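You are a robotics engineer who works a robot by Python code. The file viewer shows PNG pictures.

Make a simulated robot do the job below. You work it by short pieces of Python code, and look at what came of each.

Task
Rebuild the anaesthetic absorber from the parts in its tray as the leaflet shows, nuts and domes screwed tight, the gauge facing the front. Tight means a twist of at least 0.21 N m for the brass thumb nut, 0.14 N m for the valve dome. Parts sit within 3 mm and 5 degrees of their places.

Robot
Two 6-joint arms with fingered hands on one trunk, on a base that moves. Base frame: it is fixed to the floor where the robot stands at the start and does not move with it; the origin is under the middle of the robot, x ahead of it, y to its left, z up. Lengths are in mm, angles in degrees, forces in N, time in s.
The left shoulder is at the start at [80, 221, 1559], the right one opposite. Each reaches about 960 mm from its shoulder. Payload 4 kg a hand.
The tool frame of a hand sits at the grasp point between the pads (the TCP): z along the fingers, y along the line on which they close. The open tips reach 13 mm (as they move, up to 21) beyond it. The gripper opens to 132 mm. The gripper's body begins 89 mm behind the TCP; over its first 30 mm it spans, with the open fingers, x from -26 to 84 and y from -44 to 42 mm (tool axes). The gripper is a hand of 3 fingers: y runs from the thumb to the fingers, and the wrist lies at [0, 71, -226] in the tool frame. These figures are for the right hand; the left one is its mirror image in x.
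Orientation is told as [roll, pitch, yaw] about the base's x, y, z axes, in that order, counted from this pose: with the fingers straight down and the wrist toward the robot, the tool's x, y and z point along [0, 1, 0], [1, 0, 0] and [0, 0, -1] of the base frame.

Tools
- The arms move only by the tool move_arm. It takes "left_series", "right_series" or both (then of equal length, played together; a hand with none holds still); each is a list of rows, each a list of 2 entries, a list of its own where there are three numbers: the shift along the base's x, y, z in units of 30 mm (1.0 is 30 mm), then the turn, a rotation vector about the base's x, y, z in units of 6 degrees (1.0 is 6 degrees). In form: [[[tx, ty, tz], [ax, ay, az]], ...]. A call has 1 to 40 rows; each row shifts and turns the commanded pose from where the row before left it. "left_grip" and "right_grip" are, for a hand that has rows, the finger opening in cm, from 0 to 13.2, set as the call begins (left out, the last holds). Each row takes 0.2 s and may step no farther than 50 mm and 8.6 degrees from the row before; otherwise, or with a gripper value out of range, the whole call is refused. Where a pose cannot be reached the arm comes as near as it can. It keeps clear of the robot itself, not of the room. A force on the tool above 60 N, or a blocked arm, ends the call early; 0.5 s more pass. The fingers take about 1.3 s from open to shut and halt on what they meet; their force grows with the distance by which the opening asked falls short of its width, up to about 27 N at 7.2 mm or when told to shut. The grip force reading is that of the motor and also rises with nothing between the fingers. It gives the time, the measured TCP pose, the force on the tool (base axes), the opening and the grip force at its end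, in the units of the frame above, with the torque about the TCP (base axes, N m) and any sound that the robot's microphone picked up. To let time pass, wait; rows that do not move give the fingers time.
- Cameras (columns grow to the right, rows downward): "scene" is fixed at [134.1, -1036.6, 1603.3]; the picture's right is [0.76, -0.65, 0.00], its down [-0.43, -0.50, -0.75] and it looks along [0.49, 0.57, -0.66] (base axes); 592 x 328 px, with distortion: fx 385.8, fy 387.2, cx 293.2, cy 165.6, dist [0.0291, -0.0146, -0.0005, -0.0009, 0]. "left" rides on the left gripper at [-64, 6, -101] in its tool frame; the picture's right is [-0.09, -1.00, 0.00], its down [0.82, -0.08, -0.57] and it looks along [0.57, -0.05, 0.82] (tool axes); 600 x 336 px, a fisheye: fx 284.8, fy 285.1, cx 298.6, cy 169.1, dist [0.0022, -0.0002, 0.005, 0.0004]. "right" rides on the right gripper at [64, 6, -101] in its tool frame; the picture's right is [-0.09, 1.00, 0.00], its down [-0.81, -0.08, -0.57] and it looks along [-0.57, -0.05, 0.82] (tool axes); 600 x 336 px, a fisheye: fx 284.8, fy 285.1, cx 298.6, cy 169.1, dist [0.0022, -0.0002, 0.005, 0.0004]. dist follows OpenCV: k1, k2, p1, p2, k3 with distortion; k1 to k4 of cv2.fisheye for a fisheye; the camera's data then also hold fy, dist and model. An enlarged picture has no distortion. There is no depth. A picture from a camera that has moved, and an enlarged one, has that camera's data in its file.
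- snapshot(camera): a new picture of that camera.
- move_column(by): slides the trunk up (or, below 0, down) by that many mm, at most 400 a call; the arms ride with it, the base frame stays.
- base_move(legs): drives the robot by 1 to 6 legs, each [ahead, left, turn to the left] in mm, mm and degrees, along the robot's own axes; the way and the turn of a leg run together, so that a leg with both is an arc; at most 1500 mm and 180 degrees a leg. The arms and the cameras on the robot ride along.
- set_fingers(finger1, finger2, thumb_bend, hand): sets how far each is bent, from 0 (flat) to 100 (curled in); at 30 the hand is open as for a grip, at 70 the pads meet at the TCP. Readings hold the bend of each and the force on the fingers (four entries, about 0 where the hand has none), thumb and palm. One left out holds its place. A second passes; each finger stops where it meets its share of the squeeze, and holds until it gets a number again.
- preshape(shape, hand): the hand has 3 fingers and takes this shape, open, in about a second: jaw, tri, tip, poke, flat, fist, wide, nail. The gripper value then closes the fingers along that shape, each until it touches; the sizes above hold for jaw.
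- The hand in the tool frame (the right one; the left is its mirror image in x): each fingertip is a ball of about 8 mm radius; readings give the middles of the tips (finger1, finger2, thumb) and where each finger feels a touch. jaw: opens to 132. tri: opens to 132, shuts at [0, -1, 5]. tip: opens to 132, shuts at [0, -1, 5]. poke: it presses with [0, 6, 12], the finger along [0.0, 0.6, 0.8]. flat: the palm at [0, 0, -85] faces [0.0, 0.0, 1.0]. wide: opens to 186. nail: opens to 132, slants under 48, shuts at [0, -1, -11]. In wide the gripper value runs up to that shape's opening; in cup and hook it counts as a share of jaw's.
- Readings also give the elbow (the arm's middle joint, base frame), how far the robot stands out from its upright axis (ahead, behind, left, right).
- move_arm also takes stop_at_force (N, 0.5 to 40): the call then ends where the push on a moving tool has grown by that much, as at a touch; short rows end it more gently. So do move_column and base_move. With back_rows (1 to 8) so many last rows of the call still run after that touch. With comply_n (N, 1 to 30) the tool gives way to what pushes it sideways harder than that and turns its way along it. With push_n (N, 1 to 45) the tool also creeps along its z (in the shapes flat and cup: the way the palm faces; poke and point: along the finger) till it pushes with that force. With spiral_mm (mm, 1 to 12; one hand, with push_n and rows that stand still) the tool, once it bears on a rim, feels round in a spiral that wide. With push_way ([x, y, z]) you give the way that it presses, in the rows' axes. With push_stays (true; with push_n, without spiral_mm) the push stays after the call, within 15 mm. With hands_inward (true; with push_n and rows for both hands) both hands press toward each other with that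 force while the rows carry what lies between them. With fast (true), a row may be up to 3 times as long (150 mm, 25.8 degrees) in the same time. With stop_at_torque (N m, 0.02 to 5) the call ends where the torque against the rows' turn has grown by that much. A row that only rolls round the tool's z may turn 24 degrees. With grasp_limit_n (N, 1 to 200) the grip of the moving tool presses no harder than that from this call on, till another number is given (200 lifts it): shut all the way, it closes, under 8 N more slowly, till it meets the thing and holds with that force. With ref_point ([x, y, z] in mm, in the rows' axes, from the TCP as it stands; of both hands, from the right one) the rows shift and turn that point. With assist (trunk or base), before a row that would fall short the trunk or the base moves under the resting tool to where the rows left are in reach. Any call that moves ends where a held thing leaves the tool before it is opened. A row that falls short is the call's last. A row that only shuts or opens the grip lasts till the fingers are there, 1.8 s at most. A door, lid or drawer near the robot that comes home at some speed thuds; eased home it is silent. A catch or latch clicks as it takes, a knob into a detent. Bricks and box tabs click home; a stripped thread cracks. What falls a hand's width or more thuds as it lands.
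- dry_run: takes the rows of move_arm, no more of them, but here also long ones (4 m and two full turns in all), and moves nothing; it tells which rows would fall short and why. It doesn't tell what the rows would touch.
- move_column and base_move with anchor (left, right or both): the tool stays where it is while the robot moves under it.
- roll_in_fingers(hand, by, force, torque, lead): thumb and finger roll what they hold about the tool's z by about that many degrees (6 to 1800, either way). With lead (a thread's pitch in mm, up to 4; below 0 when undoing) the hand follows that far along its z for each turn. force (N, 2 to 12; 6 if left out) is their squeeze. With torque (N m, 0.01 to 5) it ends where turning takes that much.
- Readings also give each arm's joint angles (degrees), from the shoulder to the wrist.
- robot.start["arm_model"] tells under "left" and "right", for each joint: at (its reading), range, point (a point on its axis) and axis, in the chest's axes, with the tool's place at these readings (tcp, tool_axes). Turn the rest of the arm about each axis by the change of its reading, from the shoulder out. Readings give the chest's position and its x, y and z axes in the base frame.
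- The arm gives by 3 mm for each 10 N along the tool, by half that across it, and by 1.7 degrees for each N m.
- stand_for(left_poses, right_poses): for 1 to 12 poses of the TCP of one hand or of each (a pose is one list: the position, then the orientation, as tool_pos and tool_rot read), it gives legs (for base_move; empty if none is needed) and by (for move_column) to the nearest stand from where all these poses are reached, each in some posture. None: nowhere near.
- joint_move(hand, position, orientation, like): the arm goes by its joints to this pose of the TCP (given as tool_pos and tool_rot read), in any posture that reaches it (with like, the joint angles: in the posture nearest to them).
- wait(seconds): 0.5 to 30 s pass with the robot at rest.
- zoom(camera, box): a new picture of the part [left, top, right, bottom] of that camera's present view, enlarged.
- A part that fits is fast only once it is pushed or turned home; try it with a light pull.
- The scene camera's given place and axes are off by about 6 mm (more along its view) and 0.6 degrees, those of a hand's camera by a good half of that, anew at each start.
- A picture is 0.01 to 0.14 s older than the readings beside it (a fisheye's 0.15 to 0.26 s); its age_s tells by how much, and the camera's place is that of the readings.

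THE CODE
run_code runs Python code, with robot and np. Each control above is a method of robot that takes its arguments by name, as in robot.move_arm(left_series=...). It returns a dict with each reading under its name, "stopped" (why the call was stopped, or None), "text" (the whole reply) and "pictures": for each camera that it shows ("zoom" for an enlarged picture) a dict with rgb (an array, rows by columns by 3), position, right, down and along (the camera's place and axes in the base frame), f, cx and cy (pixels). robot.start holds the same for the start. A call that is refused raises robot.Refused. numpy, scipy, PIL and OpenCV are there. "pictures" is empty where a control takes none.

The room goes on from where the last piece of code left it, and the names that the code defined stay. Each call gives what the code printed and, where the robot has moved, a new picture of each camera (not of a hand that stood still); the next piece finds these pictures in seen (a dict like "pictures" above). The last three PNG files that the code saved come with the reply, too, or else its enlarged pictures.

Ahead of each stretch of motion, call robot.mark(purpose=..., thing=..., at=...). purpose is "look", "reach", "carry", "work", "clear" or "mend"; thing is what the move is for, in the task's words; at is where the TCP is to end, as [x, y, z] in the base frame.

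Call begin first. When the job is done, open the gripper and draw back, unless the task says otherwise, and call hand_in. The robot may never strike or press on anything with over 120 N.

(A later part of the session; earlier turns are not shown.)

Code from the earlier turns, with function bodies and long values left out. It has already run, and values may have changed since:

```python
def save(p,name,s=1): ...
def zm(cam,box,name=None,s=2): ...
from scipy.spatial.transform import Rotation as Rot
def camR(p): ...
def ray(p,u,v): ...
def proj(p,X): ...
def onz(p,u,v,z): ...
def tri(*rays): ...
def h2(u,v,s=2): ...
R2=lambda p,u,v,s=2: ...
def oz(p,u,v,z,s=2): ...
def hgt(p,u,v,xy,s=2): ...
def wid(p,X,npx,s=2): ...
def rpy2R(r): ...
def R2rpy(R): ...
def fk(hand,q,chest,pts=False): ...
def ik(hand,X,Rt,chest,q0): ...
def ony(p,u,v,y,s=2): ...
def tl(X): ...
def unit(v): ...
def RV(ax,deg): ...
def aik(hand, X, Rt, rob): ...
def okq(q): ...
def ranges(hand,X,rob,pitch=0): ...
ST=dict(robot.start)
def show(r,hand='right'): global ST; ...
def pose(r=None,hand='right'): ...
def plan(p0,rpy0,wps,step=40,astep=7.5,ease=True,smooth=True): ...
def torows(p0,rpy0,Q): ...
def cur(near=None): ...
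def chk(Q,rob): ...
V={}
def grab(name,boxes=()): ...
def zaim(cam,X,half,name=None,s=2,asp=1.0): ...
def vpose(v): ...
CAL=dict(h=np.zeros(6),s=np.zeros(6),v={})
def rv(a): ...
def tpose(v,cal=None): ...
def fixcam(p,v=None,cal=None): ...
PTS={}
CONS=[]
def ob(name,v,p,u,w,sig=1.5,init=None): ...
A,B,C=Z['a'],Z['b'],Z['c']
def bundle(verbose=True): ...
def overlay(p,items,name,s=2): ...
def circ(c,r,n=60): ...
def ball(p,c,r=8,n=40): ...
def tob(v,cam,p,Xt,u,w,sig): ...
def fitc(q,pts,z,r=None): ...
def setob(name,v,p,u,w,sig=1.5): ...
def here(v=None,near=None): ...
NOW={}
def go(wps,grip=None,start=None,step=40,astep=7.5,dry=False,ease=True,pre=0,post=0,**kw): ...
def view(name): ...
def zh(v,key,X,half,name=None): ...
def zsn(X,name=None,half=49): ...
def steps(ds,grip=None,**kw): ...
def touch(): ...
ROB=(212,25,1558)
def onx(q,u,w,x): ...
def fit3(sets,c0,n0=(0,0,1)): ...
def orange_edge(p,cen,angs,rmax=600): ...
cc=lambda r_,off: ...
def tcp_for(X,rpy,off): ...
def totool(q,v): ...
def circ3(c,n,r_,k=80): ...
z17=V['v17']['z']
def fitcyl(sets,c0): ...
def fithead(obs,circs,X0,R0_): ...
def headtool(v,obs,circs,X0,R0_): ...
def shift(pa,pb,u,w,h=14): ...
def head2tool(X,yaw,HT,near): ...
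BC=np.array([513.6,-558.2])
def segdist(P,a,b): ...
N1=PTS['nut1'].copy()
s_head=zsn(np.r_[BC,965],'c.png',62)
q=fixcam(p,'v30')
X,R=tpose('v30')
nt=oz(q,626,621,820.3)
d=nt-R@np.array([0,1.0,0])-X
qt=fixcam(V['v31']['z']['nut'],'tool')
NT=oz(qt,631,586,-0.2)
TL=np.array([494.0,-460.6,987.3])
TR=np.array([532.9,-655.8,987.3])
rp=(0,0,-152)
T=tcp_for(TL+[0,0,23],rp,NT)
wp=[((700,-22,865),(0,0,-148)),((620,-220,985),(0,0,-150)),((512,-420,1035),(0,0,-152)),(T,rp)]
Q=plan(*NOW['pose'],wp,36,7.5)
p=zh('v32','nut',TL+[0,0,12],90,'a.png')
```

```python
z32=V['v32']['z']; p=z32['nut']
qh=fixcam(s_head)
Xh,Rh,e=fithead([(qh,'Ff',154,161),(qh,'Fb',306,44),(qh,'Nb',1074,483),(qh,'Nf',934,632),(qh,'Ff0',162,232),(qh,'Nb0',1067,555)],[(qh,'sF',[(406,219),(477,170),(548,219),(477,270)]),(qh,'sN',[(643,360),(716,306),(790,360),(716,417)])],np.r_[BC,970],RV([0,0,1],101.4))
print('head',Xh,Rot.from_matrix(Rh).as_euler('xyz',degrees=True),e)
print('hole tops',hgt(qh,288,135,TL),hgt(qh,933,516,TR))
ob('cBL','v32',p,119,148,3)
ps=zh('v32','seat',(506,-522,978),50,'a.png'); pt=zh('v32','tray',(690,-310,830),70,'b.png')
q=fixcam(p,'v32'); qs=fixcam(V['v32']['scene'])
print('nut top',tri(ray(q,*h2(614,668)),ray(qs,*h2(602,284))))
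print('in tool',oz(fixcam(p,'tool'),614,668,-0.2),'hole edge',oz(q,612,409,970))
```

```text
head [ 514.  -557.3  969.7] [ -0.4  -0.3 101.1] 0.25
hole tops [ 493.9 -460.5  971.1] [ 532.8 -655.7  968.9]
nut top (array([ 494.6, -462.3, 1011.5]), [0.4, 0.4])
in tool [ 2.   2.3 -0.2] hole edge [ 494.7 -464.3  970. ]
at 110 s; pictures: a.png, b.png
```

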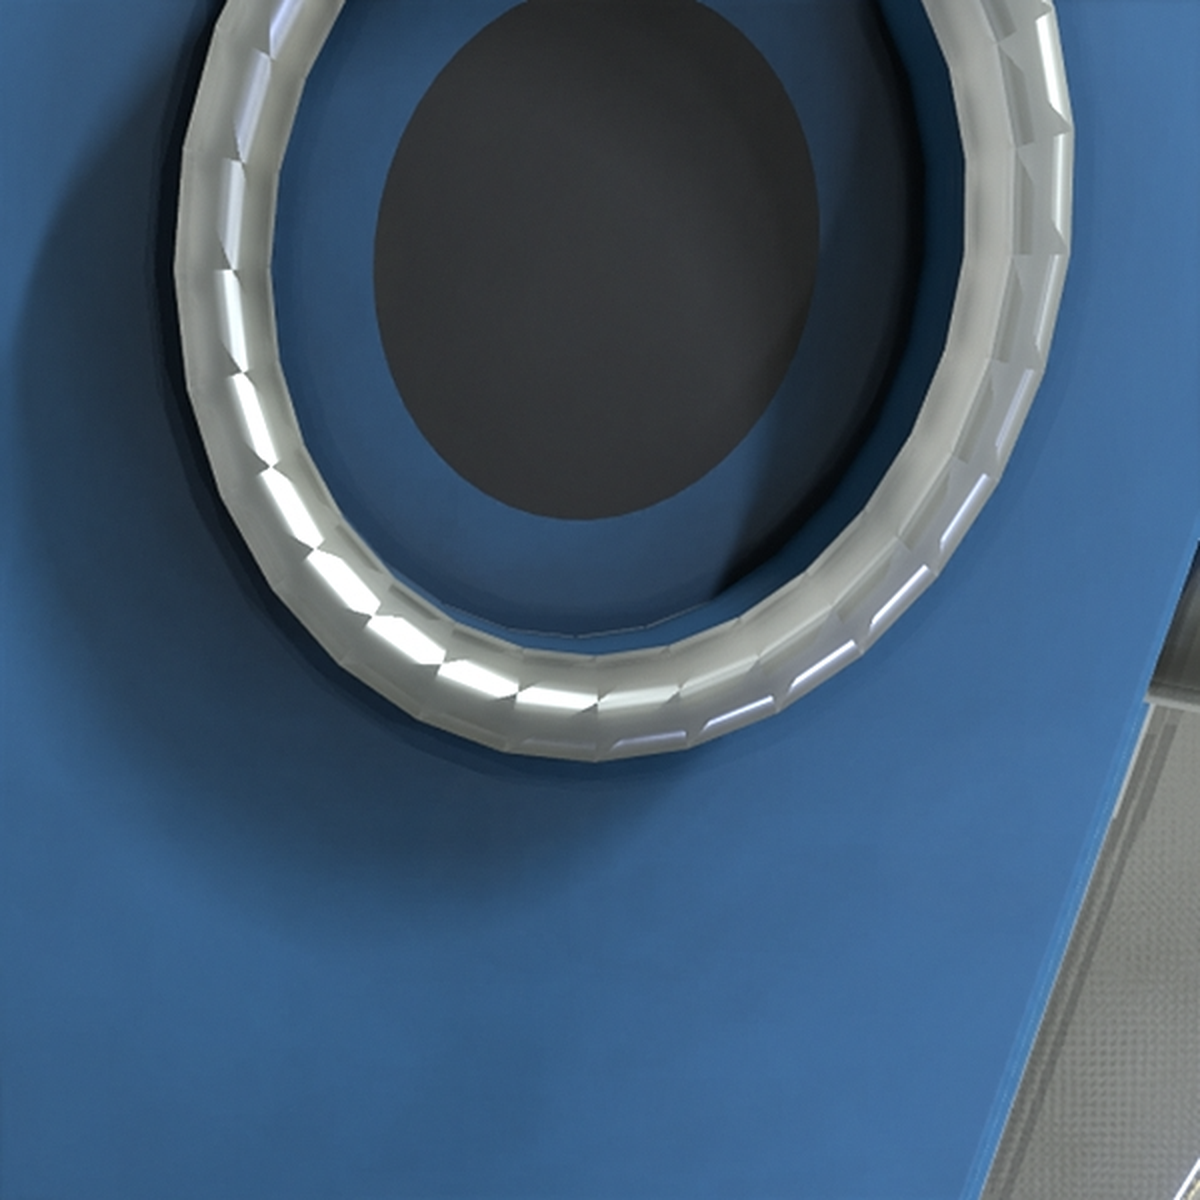

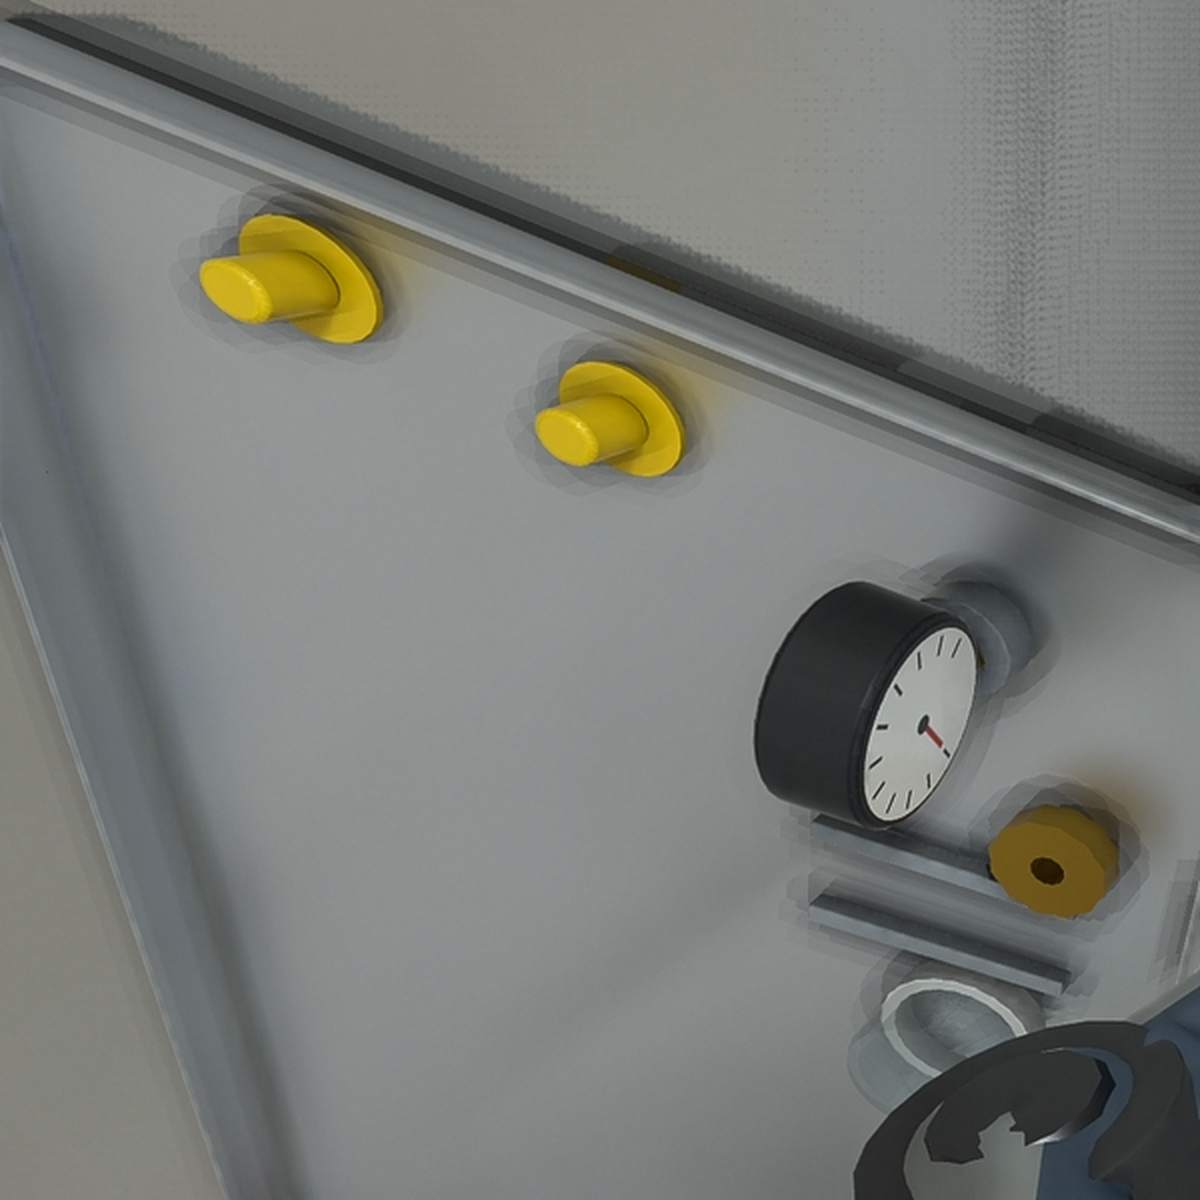

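```python
pt=z32['tray']
ob('nut2','v32',pt,1047,871,2); ob('disc1','v32',pt,565,440,3); ob('disc2','v32',pt,230,291,3)
ob('dial','v32',pt,923,724,2,init=(645,-329,851)); ob('dial',None,B,408,298,1.5); ob('dial','v17',z17['can'],649,945,2); ob('dial','v26',V['v26']['z']['head'],360,742,2)
q=fixcam(z32['seat'],'v32'); c_=fitc(q,[(174,260),(340,662),(597,762),(937,575),(1075,130),(213,0),(1044,370)],978.6); print(c_)
ob('sL','v32',z32['seat'],*c_[3],5,init=c_[0]); c2=fitc(qh,[(406,219),(477,170),(548,219),(477,270)],978.6); print(c2); ob('sL',None,s_head,*c2[3],1.5)
c3=fitc(qh,[(643,360),(716,306),(790,360),(716,417)],977.8); print(c3); ob('sR',None,s_head,*c3[3],1.5,init=c3[0])
CONS.append(lambda P:np.r_[((P['sL']+P['sR'])/2-(P['tL']+P['tR'])/2)[:2]/0.7,(np.linalg.norm(P['sL']-P['sR'])-73.6)/0.3])
bundle(False); print({k:PTS[k] for k in ['tL','tR','sL','sR','dial','nut2','disc1','disc2']},CAL['v']['v32'].round(2))
q=fixcam(z32['nut'],'v32'); qs=fixcam(V['v32']['scene'])
print('nut top',tri(ray(q,*h2(614,668)),ray(qs,*h2(602,284)))); X,R=tpose('v32'); print(X,X+R@np.array([2,2.3,-0.2]))
```

```text
(array([ 505.3, -521.6,  978.6]), np.float64(17.25), 0.17, array([620.3, 255.7]))
(array([ 507. , -521.1,  978.6]), np.float64(17.25), 0.05, array([477. , 219.3]))
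(array([ 521.2, -593.6,  977.8]), np.float64(17.45), 0.3, array([716.5, 360.7]))
{'tL': array([ 494. , -460.3,  987.3]), 'tR': array([ 533. , -655.8,  987.3]), 'sL': array([ 506.2, -522. ,  979.9]), 'sR': array([ 520.7, -594.2,  978.7]), 'dial': array([ 646.5, -328.2,  852.4]), 'nut2': array([ 628.8, -271.6,  820.3]), 'disc1': array([ 734.9, -350.3,  825.2]), 'disc2': array([ 794.4, -356.5,  825.2])} [ 0.7 -0.4  0.2  0.  -0.   0. ]
nut top (array([ 495. , -461.9, 1011. ]), [0.0, 0.0])
[ 495.9 -459.  1010.6] [ 494.8 -461.9 1010.8]
at 110 s; pictures: none, as the robot has not moved
```

```python
NOW['pose']=here('v32',-152)
r=steps([[-0.9,1.6,-2.5],-2.5,-2,-1.5,-1.5,-1.5,-1.5,-1.5,-1.5,-1.5,-1.5],stop_at_force=3); touch()
view('v33'); p=zh('v33','nut',TL+[0,0,10],90,'a.png'); V['v33']['scene']=zsn(TL+[0,0,10],'b.png')
```

```text
t 112.9 stopped: stopped in row 11 (right hand): the force on the tool changed by as much as was asked; the commanded pose now lies on the row's line, as far along as the tool got
  tool_pos [495.0, -456.3, 993.2] | tool_rot [0.3, -0.1, -151.6] | wrist_force [2.5, -2.1, -2.0] | wrist_torque [-0.02, 0.0, -0.01] | grip_width 21.1 | grasp_force 9.9 | finger forces [6.5, 4.3, 0.0, 0.0, 8.9, 0.2] | fingertips [[12.4, 19.8, 5.3], [-11.9, 17.1, 5.4], [-0.5, -18.1, 4.1]] | joint angles [64.5, -8.5, 0.0, 111.0, 40.9, -101.0, 95.8]
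  >> right joints allow a turn about the tool's z of: [70.0, -20.0] / stopped in row 11 (right hand): the force on the tool changed by as much as was asked; the commanded pose now lies on the row's line, as far along as the tool got
  touch [[7.5, 14.6, 5.7], [-7.1, 13.1, 5.3], [0.5, -12.0, 3.9]] mean force None
v33 pose [ 495.4 -457.1  993. ] [   0.3   -0.1 -151.6]
at 113 s; pictures: scene, right, a.png, b.png
```

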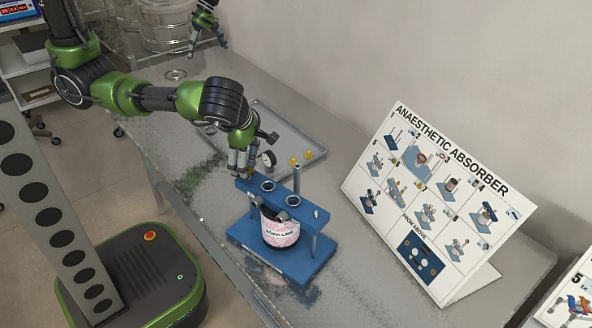

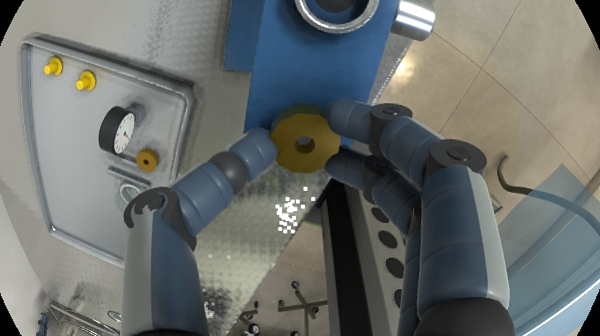

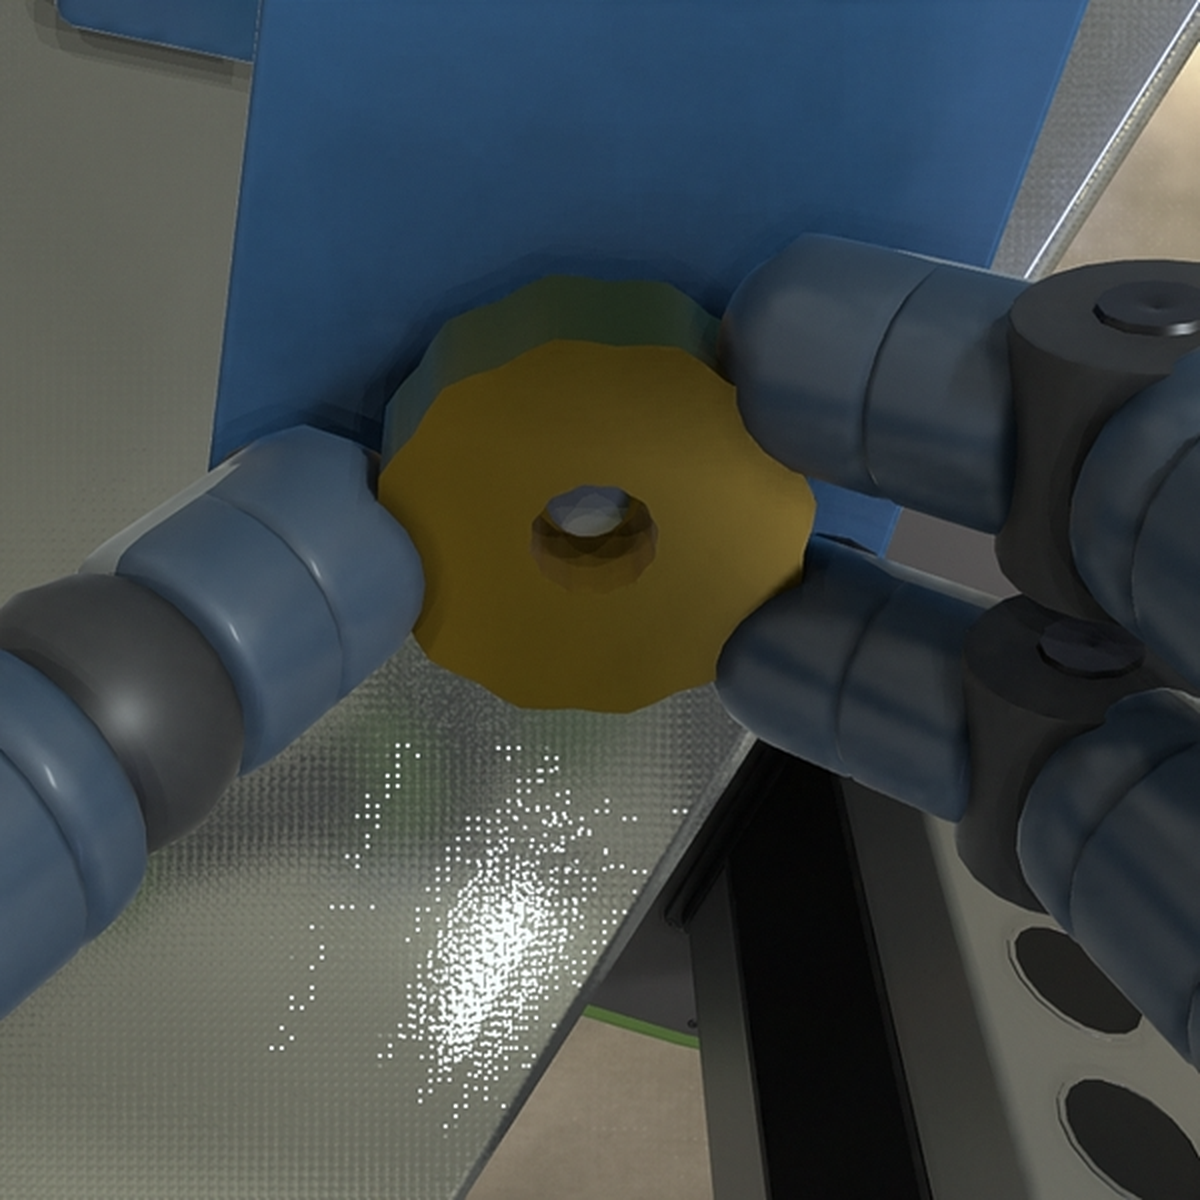

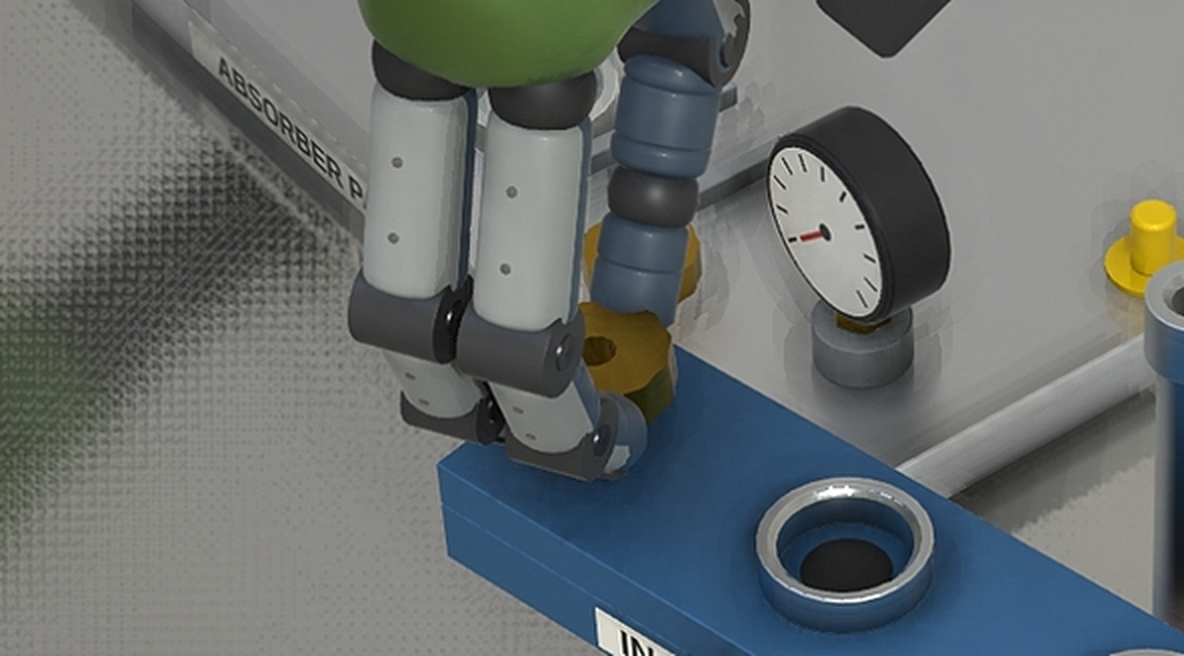

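```python
def nutz(pic,u,w,xy): return hgt(fixcam(pic),u,w,xy)
print('nut top',nutz(V['v33']['scene'],599,350,PTS['tL']))
robot.mark(purpose='work',thing='brass thumb nut',at=[495.5,-458,987])
r=steps([[0.6,-0.7,-0.3]])
r=show(robot.roll_in_fingers(hand='right',by=360,lead=1.25,torque=0.27,force=6)); touch()
view('v34'); p=zh('v34','nut',TL+[0,0,10],90,'a.png'); V['v34']['scene']=zsn(TL+[0,0,10],'b.png')
```

```text
nut top [ 494.  -460.3  993.3]
t 113.7 stopped: None
  tool_pos [494.4, -457.3, 992.9] | tool_rot [0.2, -0.1, -151.6] | wrist_force [3.1, -1.8, -3.6] | wrist_torque [0.02, 0.0, 0.0] | grip_width 20.6 | grasp_force 7.3 | finger forces [4.2, 2.9, 0.0, 0.0, 6.5, 0.1] | fingertips [[12.4, 19.8, 5.3], [-11.9, 17.1, 5.4], [0.1, -18.8, 3.9]] | joint angles [64.5, -8.4, 0.0, 110.7, 40.9, -101.0, 95.7]
  >> right joints allow a turn about the tool's z of: [70.0, -20.0]
t 159.5 stopped: the grip shut on nothing
  tool_pos [493.2, -460.5, 1002.7] | tool_rot [-0.7, 0.5, -151.1] | wrist_force [-0.2, -0.5, -0.1] | wrist_torque [-0.01, 0.01, -0.02] | grip_width 8.5 | grasp_force 6.0 | finger forces [0.0, 0.0, 0.0, 0.0, 0.0, 0.0] | fingertips [[12.3, 9.7, 4.1], [-12.5, 8.4, 3.8], [-0.3, -9.6, 2.1]] | joint angles [65.3, -7.2, 0.0, 111.4, 41.9, -103.7, 96.8]
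  >> fingers rolled: 280.0 / strokes: 6 / stopped: the grip shut on nothing
  touch None mean force None
v34 pose [ 493.3 -460.2 1003.9] [  -0.7    0.6 -151.1]
at 160 s; pictures: scene, right, a.png, b.png
```

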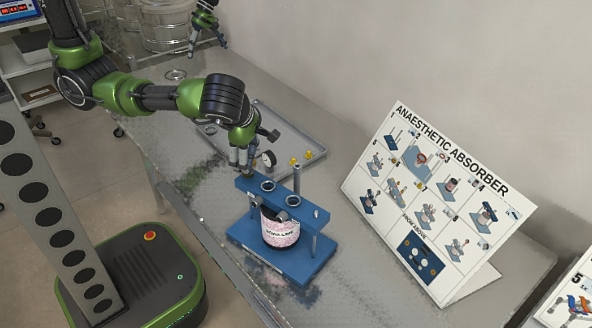

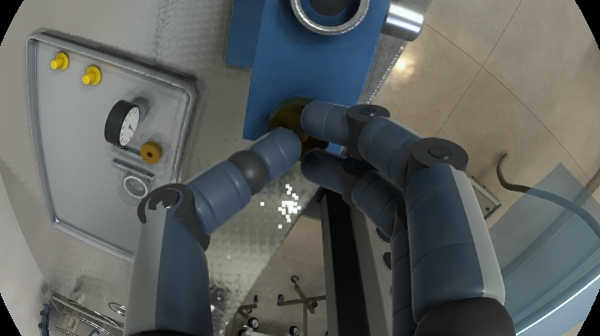

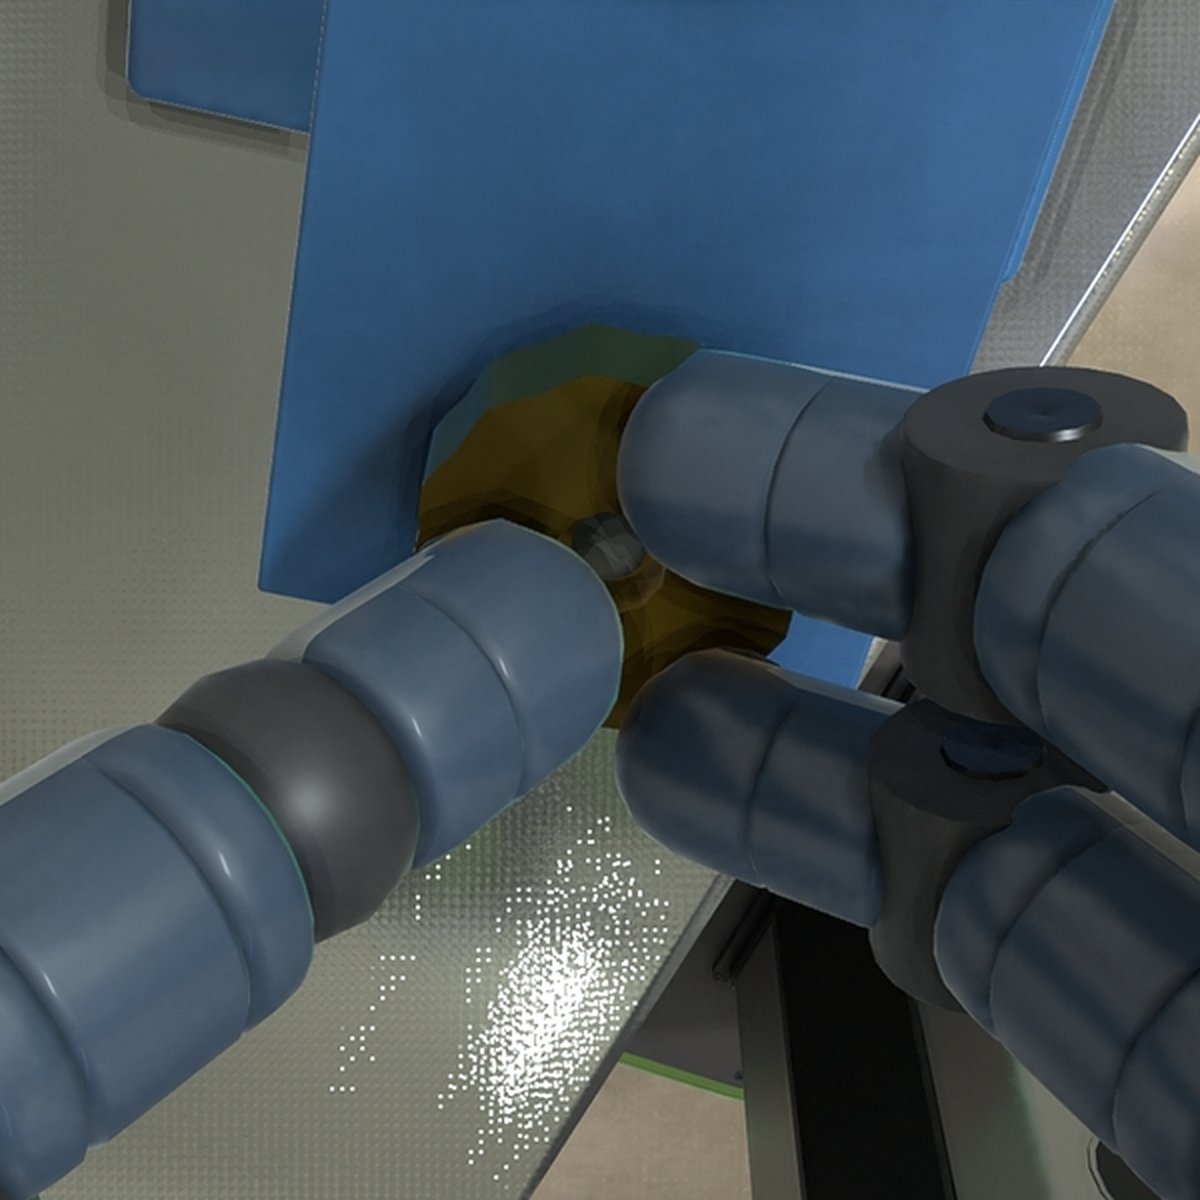

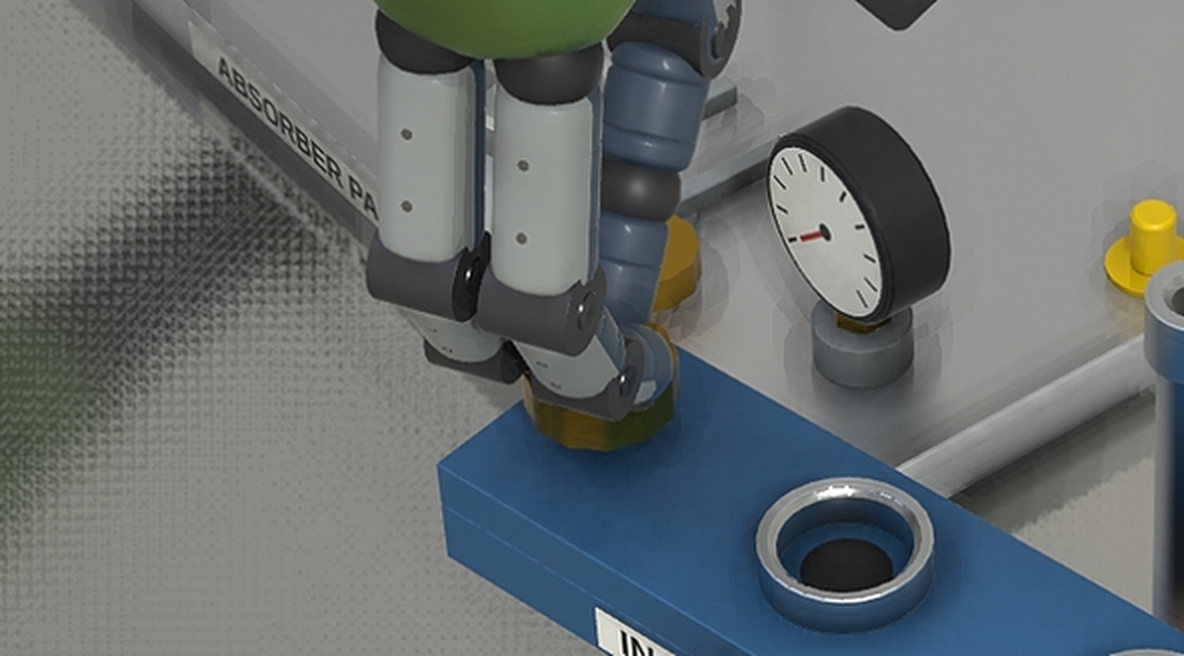

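```python
print(ST['text'])
view('v35')
zh('v35','nut',np.array([494.0,-460.3,990.]),45,'a.png')
V['v35']['scene']=zsn(np.array([494.0,-460.3,990.]),'b.png',half=49)
```

```text
t: 159.5
left_tool_pos: [809.1, 247.2, 942.2]
left_tool_rot: [0.1, 0.0, 0.0]
left_wrist_force: [0.4, -1.0, 0.1]
left_wrist_torque: [-0.01, 0.01, 0.03]
left_grip_width: 131.7
left_grasp_force: 0.1
left_shape: jaw
left_bend: [30.0, 30.0, 30.0]
left_finger forces: [0.0, 0.0, 0.0, 0.0, 0.0, 0.0]
left_fingertips: [[-11.5, 74.1, 5.4], [12.3, 73.8, 4.9], [-0.1, -75.7, 4.2]]
left_joint angles: [0.0, 39.5, 0.0, 35.5, 0.0, -115.1, 0.0]
left_elbow: [556.2, 247.1, 1292.5]
right_tool_pos: [493.2, -460.5, 1002.7]
right_tool_rot: [-0.7, 0.5, -151.1]
right_wrist_force: [-0.2, -0.5, -0.1]
right_wrist_torque: [-0.01, 0.01, -0.02]
right_grip_width: 8.5
right_grasp_force: 6.0
right_shape: tip
right_bend: [70.0, 71.0, 68.0]
right_finger forces: [0.0, 0.0, 0.0, 0.0, 0.0, 0.0]
right_fingertips: [[12.3, 9.7, 4.1], [-12.5, 8.4, 3.8], [-0.3, -9.6, 2.1]]
right_joint angles: [65.3, -7.2, 0.0, 111.4, 41.9, -103.7, 96.8]
right_elbow: [285.0, -187.7, 1183.8]
trunk travel left (down, up): [-812.0, 28.0]
robot x, y, heading: [210.3, 24.9, 0.3]
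stands out: [726.0, 290.0, 292.0, 585.0]
chest position: [212.9, 23.0, 1558.9]
chest axes: [[1.0, 0.0017, -0.0025], [-0.0017, 1.0, 0.0004], [0.0025, -0.0004, 1.0]]
fingers rolled: 280.0
strokes: 6
stopped: the grip shut on nothing
v35 pose [ 493.3 -460.2 1003.9] [  -0.7    0.6 -151.1]
at 160 s; pictures: a.png, b.png
```

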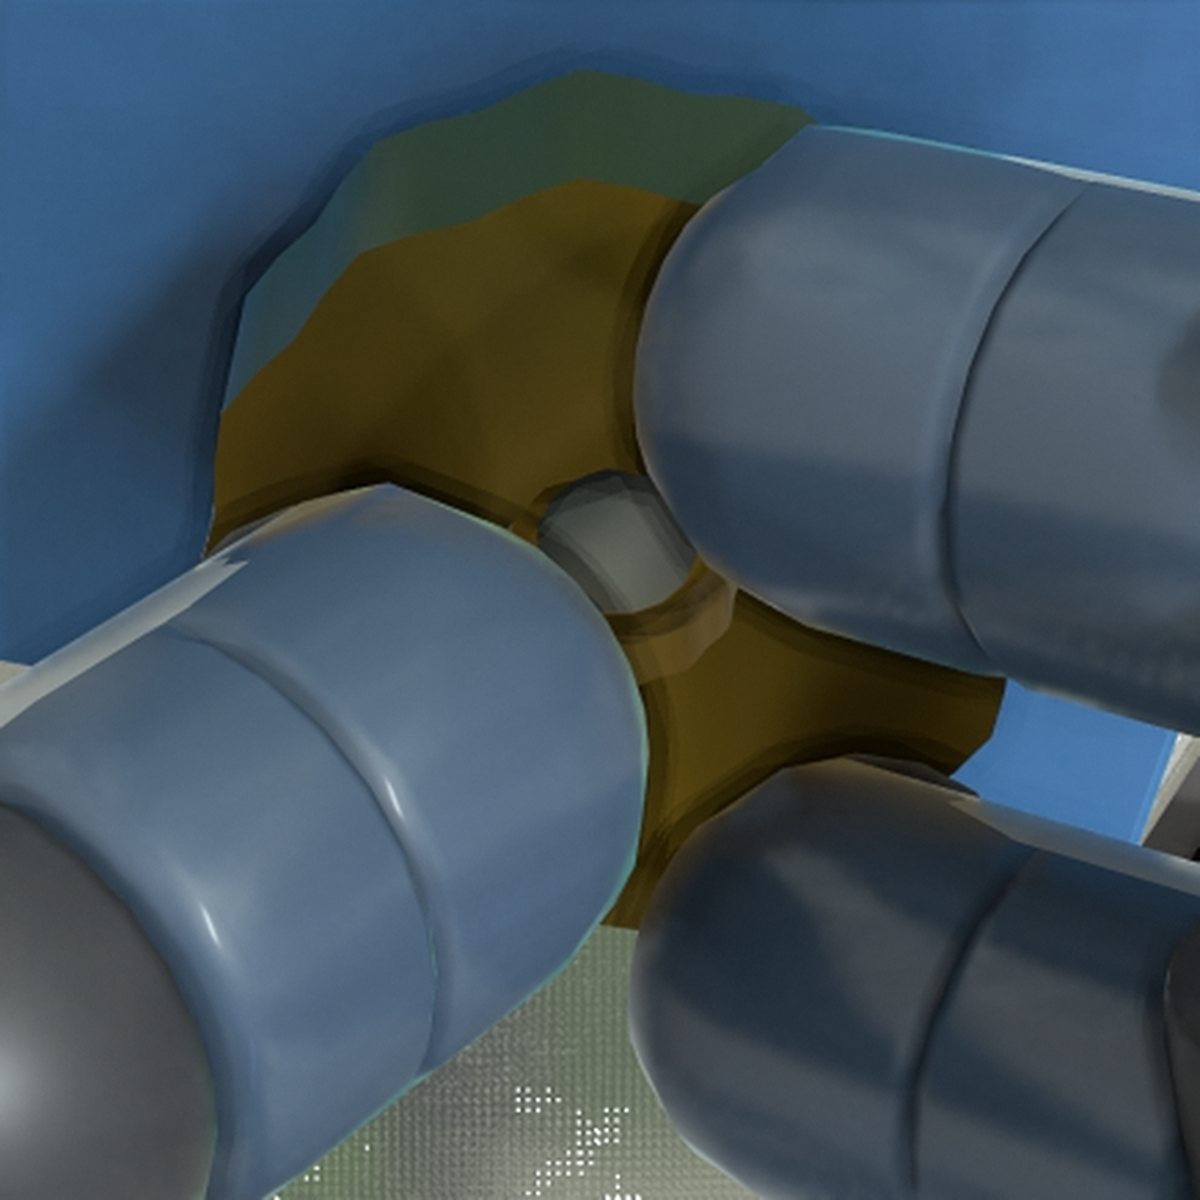

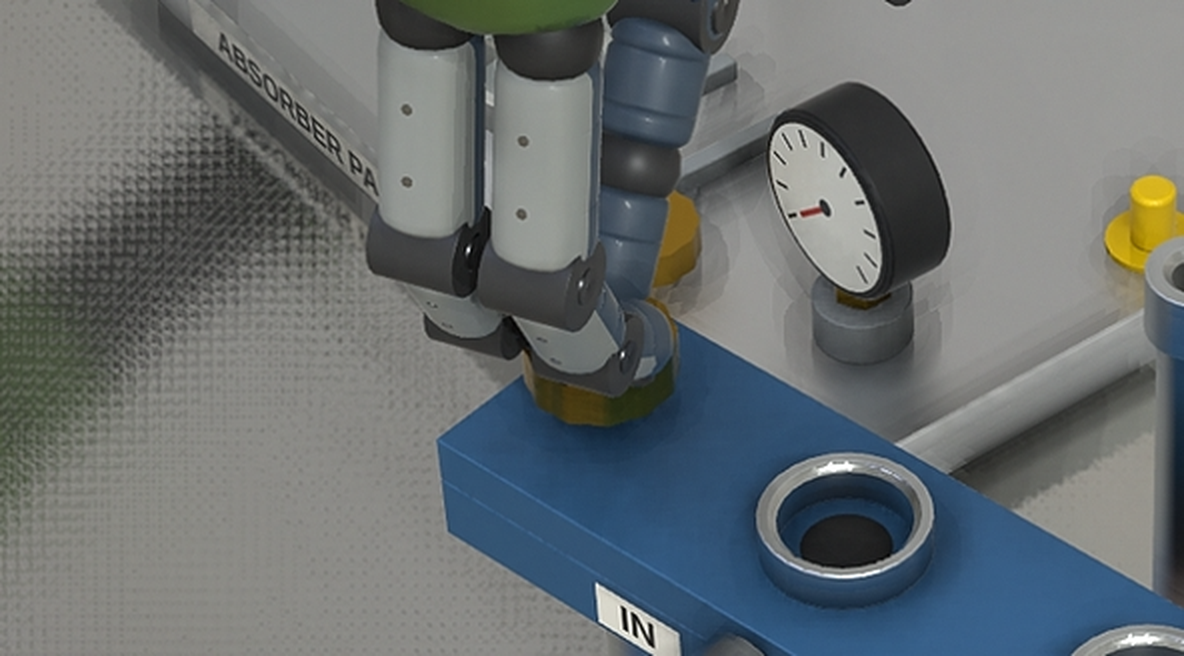

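```python
q=fixcam(V['v35']['z']['nut'],'v35')
top=[(222,412),(362,252),(583,180),(993,738)]
bot=[(245,296),(378,142),(583,70),(780,105)]
for z in [986,988,990,992,994]:
    P=np.array([oz(q,u,v,z) for u,v in top]); print(z,np.round(P[:,:2],1).tolist(),np.round(np.linalg.norm(P[:,:2]-[494,-460.3],axis=1),1), np.round(np.linalg.norm(np.diff(P[:3],axis=0),axis=1),2))
print('rod top', oz(q,620,540,987.3))
print('bore near edge', [oz(q,660,675,z) for z in (988,990,992)])
```

```text
986 [[508.7, -458.5], [506.3, -466.3], [500.2, -471.9], [476.9, -457.5]] [14.8 13.7 13.2 17.4] [8.2 8.3]
988 [[508.9, -459.5], [506.5, -467.2], [500.5, -472.7], [477.6, -458.5]] [14.9 14.3 14.  16.5] [8.1 8.1]
990 [[509.0, -460.5], [506.7, -468.0], [500.8, -473.4], [478.3, -459.5]] [15.  14.9 14.8 15.8] [7.9 8. ]
992 [[509.2, -461.5], [506.9, -468.9], [501.1, -474.2], [478.9, -460.5]] [15.2 15.5 15.6 15.1] [7.8 7.8]
994 [[509.4, -462.5], [507.1, -469.8], [501.4, -475.0], [479.6, -461.5]] [15.5 16.2 16.5 14.4] [7.6 7.7]
rod top [ 493.7 -460.2  987.3]
bore near edge [array([ 490.2, -455.9,  988. ]), array([ 490.7, -457. ,  990. ]), array([ 491.1, -458. ,  992. ])]
at 160 s; pictures: none, as the robot has not moved
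```

```python
print(robot.start['arm_model']['right'])
for nm,X in dict(TL=[494,-460.3,990],TR=[533,-655.8,990],sL=[506.2,-522,985],sR=[520.7,-594.2,985]).items():
    print(nm,ranges('right',np.array(X,float),ROB))
```

```text
{'at': [61.62, 11.2, 0.0, 80.04, -36.6, -108.76, -68.27], 'range': [[-107.0, 107.0], [-66.0, 124.0], [0.0, 0.0], [2.0, 147.0], [-164.0, 164.0], [-115.0, 115.0], [-172.0, 172.0]], 'point': [[75.9, -219.3, 104.1], [76.2, -219.4, 0.5], [86.9, -238.7, -109.8], [129.4, -316.6, -359.7], [181.9, -413.6, -395.1], [292.4, -618.2, -389.6], [247.6, -618.2, -443.4]], 'axis': [[0.0024, -0.0009, -1.0], [-0.8798, -0.4753, -0.0017], [0.0, 0.0, 0.0], [-0.8798, -0.4753, -0.0017], [0.4752, -0.8796, 0.0237], [-0.7139, -0.3697, 0.5947], [-0.6398, -0.0007, -0.7685]], 'slides': [False, False, False, False, False, False, False], 'tcp': [222.6, -618.4, -615.4], 'tool_axes': [[0.0001, 1.0, -0.001], [1.0, -0.0001, 0.0039], [0.0039, -0.001, -1.0]]}
TL [(-180, -132), (28, 120), (136, 180)]
TR [(-180, -122), (-2, 110), (126, 180)]
sL [(-180, -132), (20, 116), (132, 180)]
sR [(-180, -130), (10, 112), (128, 180)]
at 160 s; pictures: none, as the robot has not moved
```

```python
def span(X,rob):
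    return ranges('right',np.array(X,float),rob)
for rob in [(212,25,1558),(212,25,1586),(150,25,1586),(100,25,1586),(50,25,1586),(212,150,1586),(100,150,1586),(0,100,1586),(212,-100,1586),(212,25,1400)]:
    print(rob,span([494,-460.3,990],rob),span([533,-655.8,990],rob))
```

```text
(212, 25, 1558) [(-180, -132), (28, 120), (136, 180)] [(-180, -122), (-2, 110), (126, 180)]
(212, 25, 1586) [(-180, -126), (22, 120), (136, 180)] [(-180, -110), (-14, 110), (126, 180)]
(150, 25, 1586) [(-180, -116), (28, 128), (144, 180)] [(-180, -84), (-28, 116), (132, 180)]
(100, 25, 1586) [(-180, -110), (30, 132), (148, 180)] [(-180, -118), (12, 120), (136, 180)]
(50, 25, 1586) [(-180, -100), (28, 136), (152, 180)] [(-180, -140), (44, 124), (138, 180)]
(212, 150, 1586) [(-180, -128), (4, 110), (126, 180)] [(-180, -176), (42, 106), (120, 180)]
(100, 150, 1586) [(-180, -106), (4, 120), (138, 180)] [(112, 116), (128, 132)]
(0, 100, 1586) [(-180, -72), (-8, 132), (148, 180)] []
(212, -100, 1586) [(-180, -110), (42, 138), (152, 180)] [(-180, -124), (14, 118), (134, 180)]
(212, 25, 1400) [(-180, -168), (62, 116), (140, 180)] [(-180, -160), (36, 106), (130, 180)]
at 160 s; pictures: none, as the robot has not moved
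```

```python
NOW['pose']=here('v35',-151)
AXL=np.array([493.9,-460.2])
def on(ax,z,yaw,off=(0,0.5,0)): 
    rp=np.array([0,0,yaw],float); return (tcp_for([ax[0],ax[1],z],rp,off),rp)
wps=[on(AXL,1006,-147),on(AXL,1003,-139),on(AXL,990.8,-136)]
go(wps,dry=True,step=8,astep=6)
print(robot.dry_run(right_series=[[[0,0,-0.005],[0,0,-17/6]]]*3)['text'])
```

```text
[ 494. -460. 1006.   -0.    0. -149.] [  64.   -7.    0.  111.   41. -105.   95.] 467 
[ 494. -460. 1005.    0.    0. -143.] [  64.   -6.    0.  110.   41. -108.   91.] 472 
[ 494. -460. 1001.    0.    0. -138.] [  64.   -5.    0.  109.   41. -111.   87.] 479 
[ 494. -460.  994.    0.    0. -136.] [  64.   -5.    0.  108.   41. -111.   85.] 485 
[ 494. -460.  991.    0.    0. -136.] [  64.   -5.    0.  107.   41. -111.   84.] 488 
5 every row is in reach
right fingertips at the last pose, as now bent (base frame): [[497.0, -474.0, 987.0], [482.0, -455.0, 988.0], [499.0, -455.0, 989.0]]
every row is in reach
right fingertips at the last pose, as now bent (base frame): [[481.0, -468.0, 999.0], [492.0, -447.0, 1000.0], [500.0, -463.0, 1001.0]]
at 160 s; pictures: scene
```

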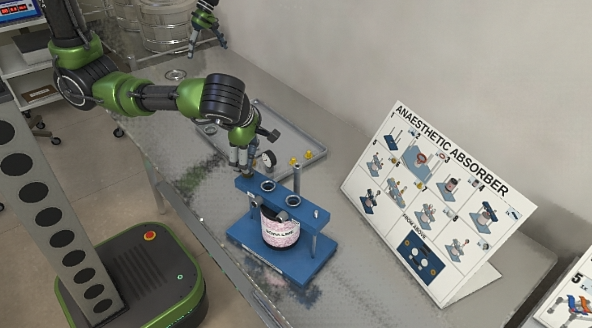

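```python
robot.mark(purpose='mend',thing='left brass thumb nut',at=[494,-460,991])
r=go(wps,grip=3.7,step=8,astep=6,stop_at_force=8)
touch()
view('v36')
zh('v36','nut',np.array([494.0,-460.3,988.]),60,'a.png')
V['v36']['scene']=zsn(np.array([494.0,-460.3,990.]),'b.png',half=49)
```

```text
t 161.3 stopped: None
  tool_pos [494.2, -459.1, 990.1] | tool_rot [0.1, -0.2, -136.2] | wrist_force [-0.1, -0.1, -0.9] | wrist_torque [0.01, 0.0, -0.03] | grip_width 36.8 | grasp_force 0.1 | finger forces [0.1, 0.0, 0.1, 0.0, 0.0, 0.0] | fingertips [[11.6, 26.9, 5.3], [-11.3, 26.6, 4.8], [0.4, -27.9, 3.8]] | joint angles [64.1, -5.2, 0.0, 107.3, 40.8, -110.5, 84.2]
  >> right joints allow a turn about the tool's z of: [90.0, 0.0]
  cmd [ 494.3 -459.9  990.8    0.     0.  -136. ]
  touch None mean force None
v36 pose [ 494.1 -459.6  990.9] [   0.1   -0.1 -136.3]
at 161 s; pictures: scene, right, a.png, b.png
```

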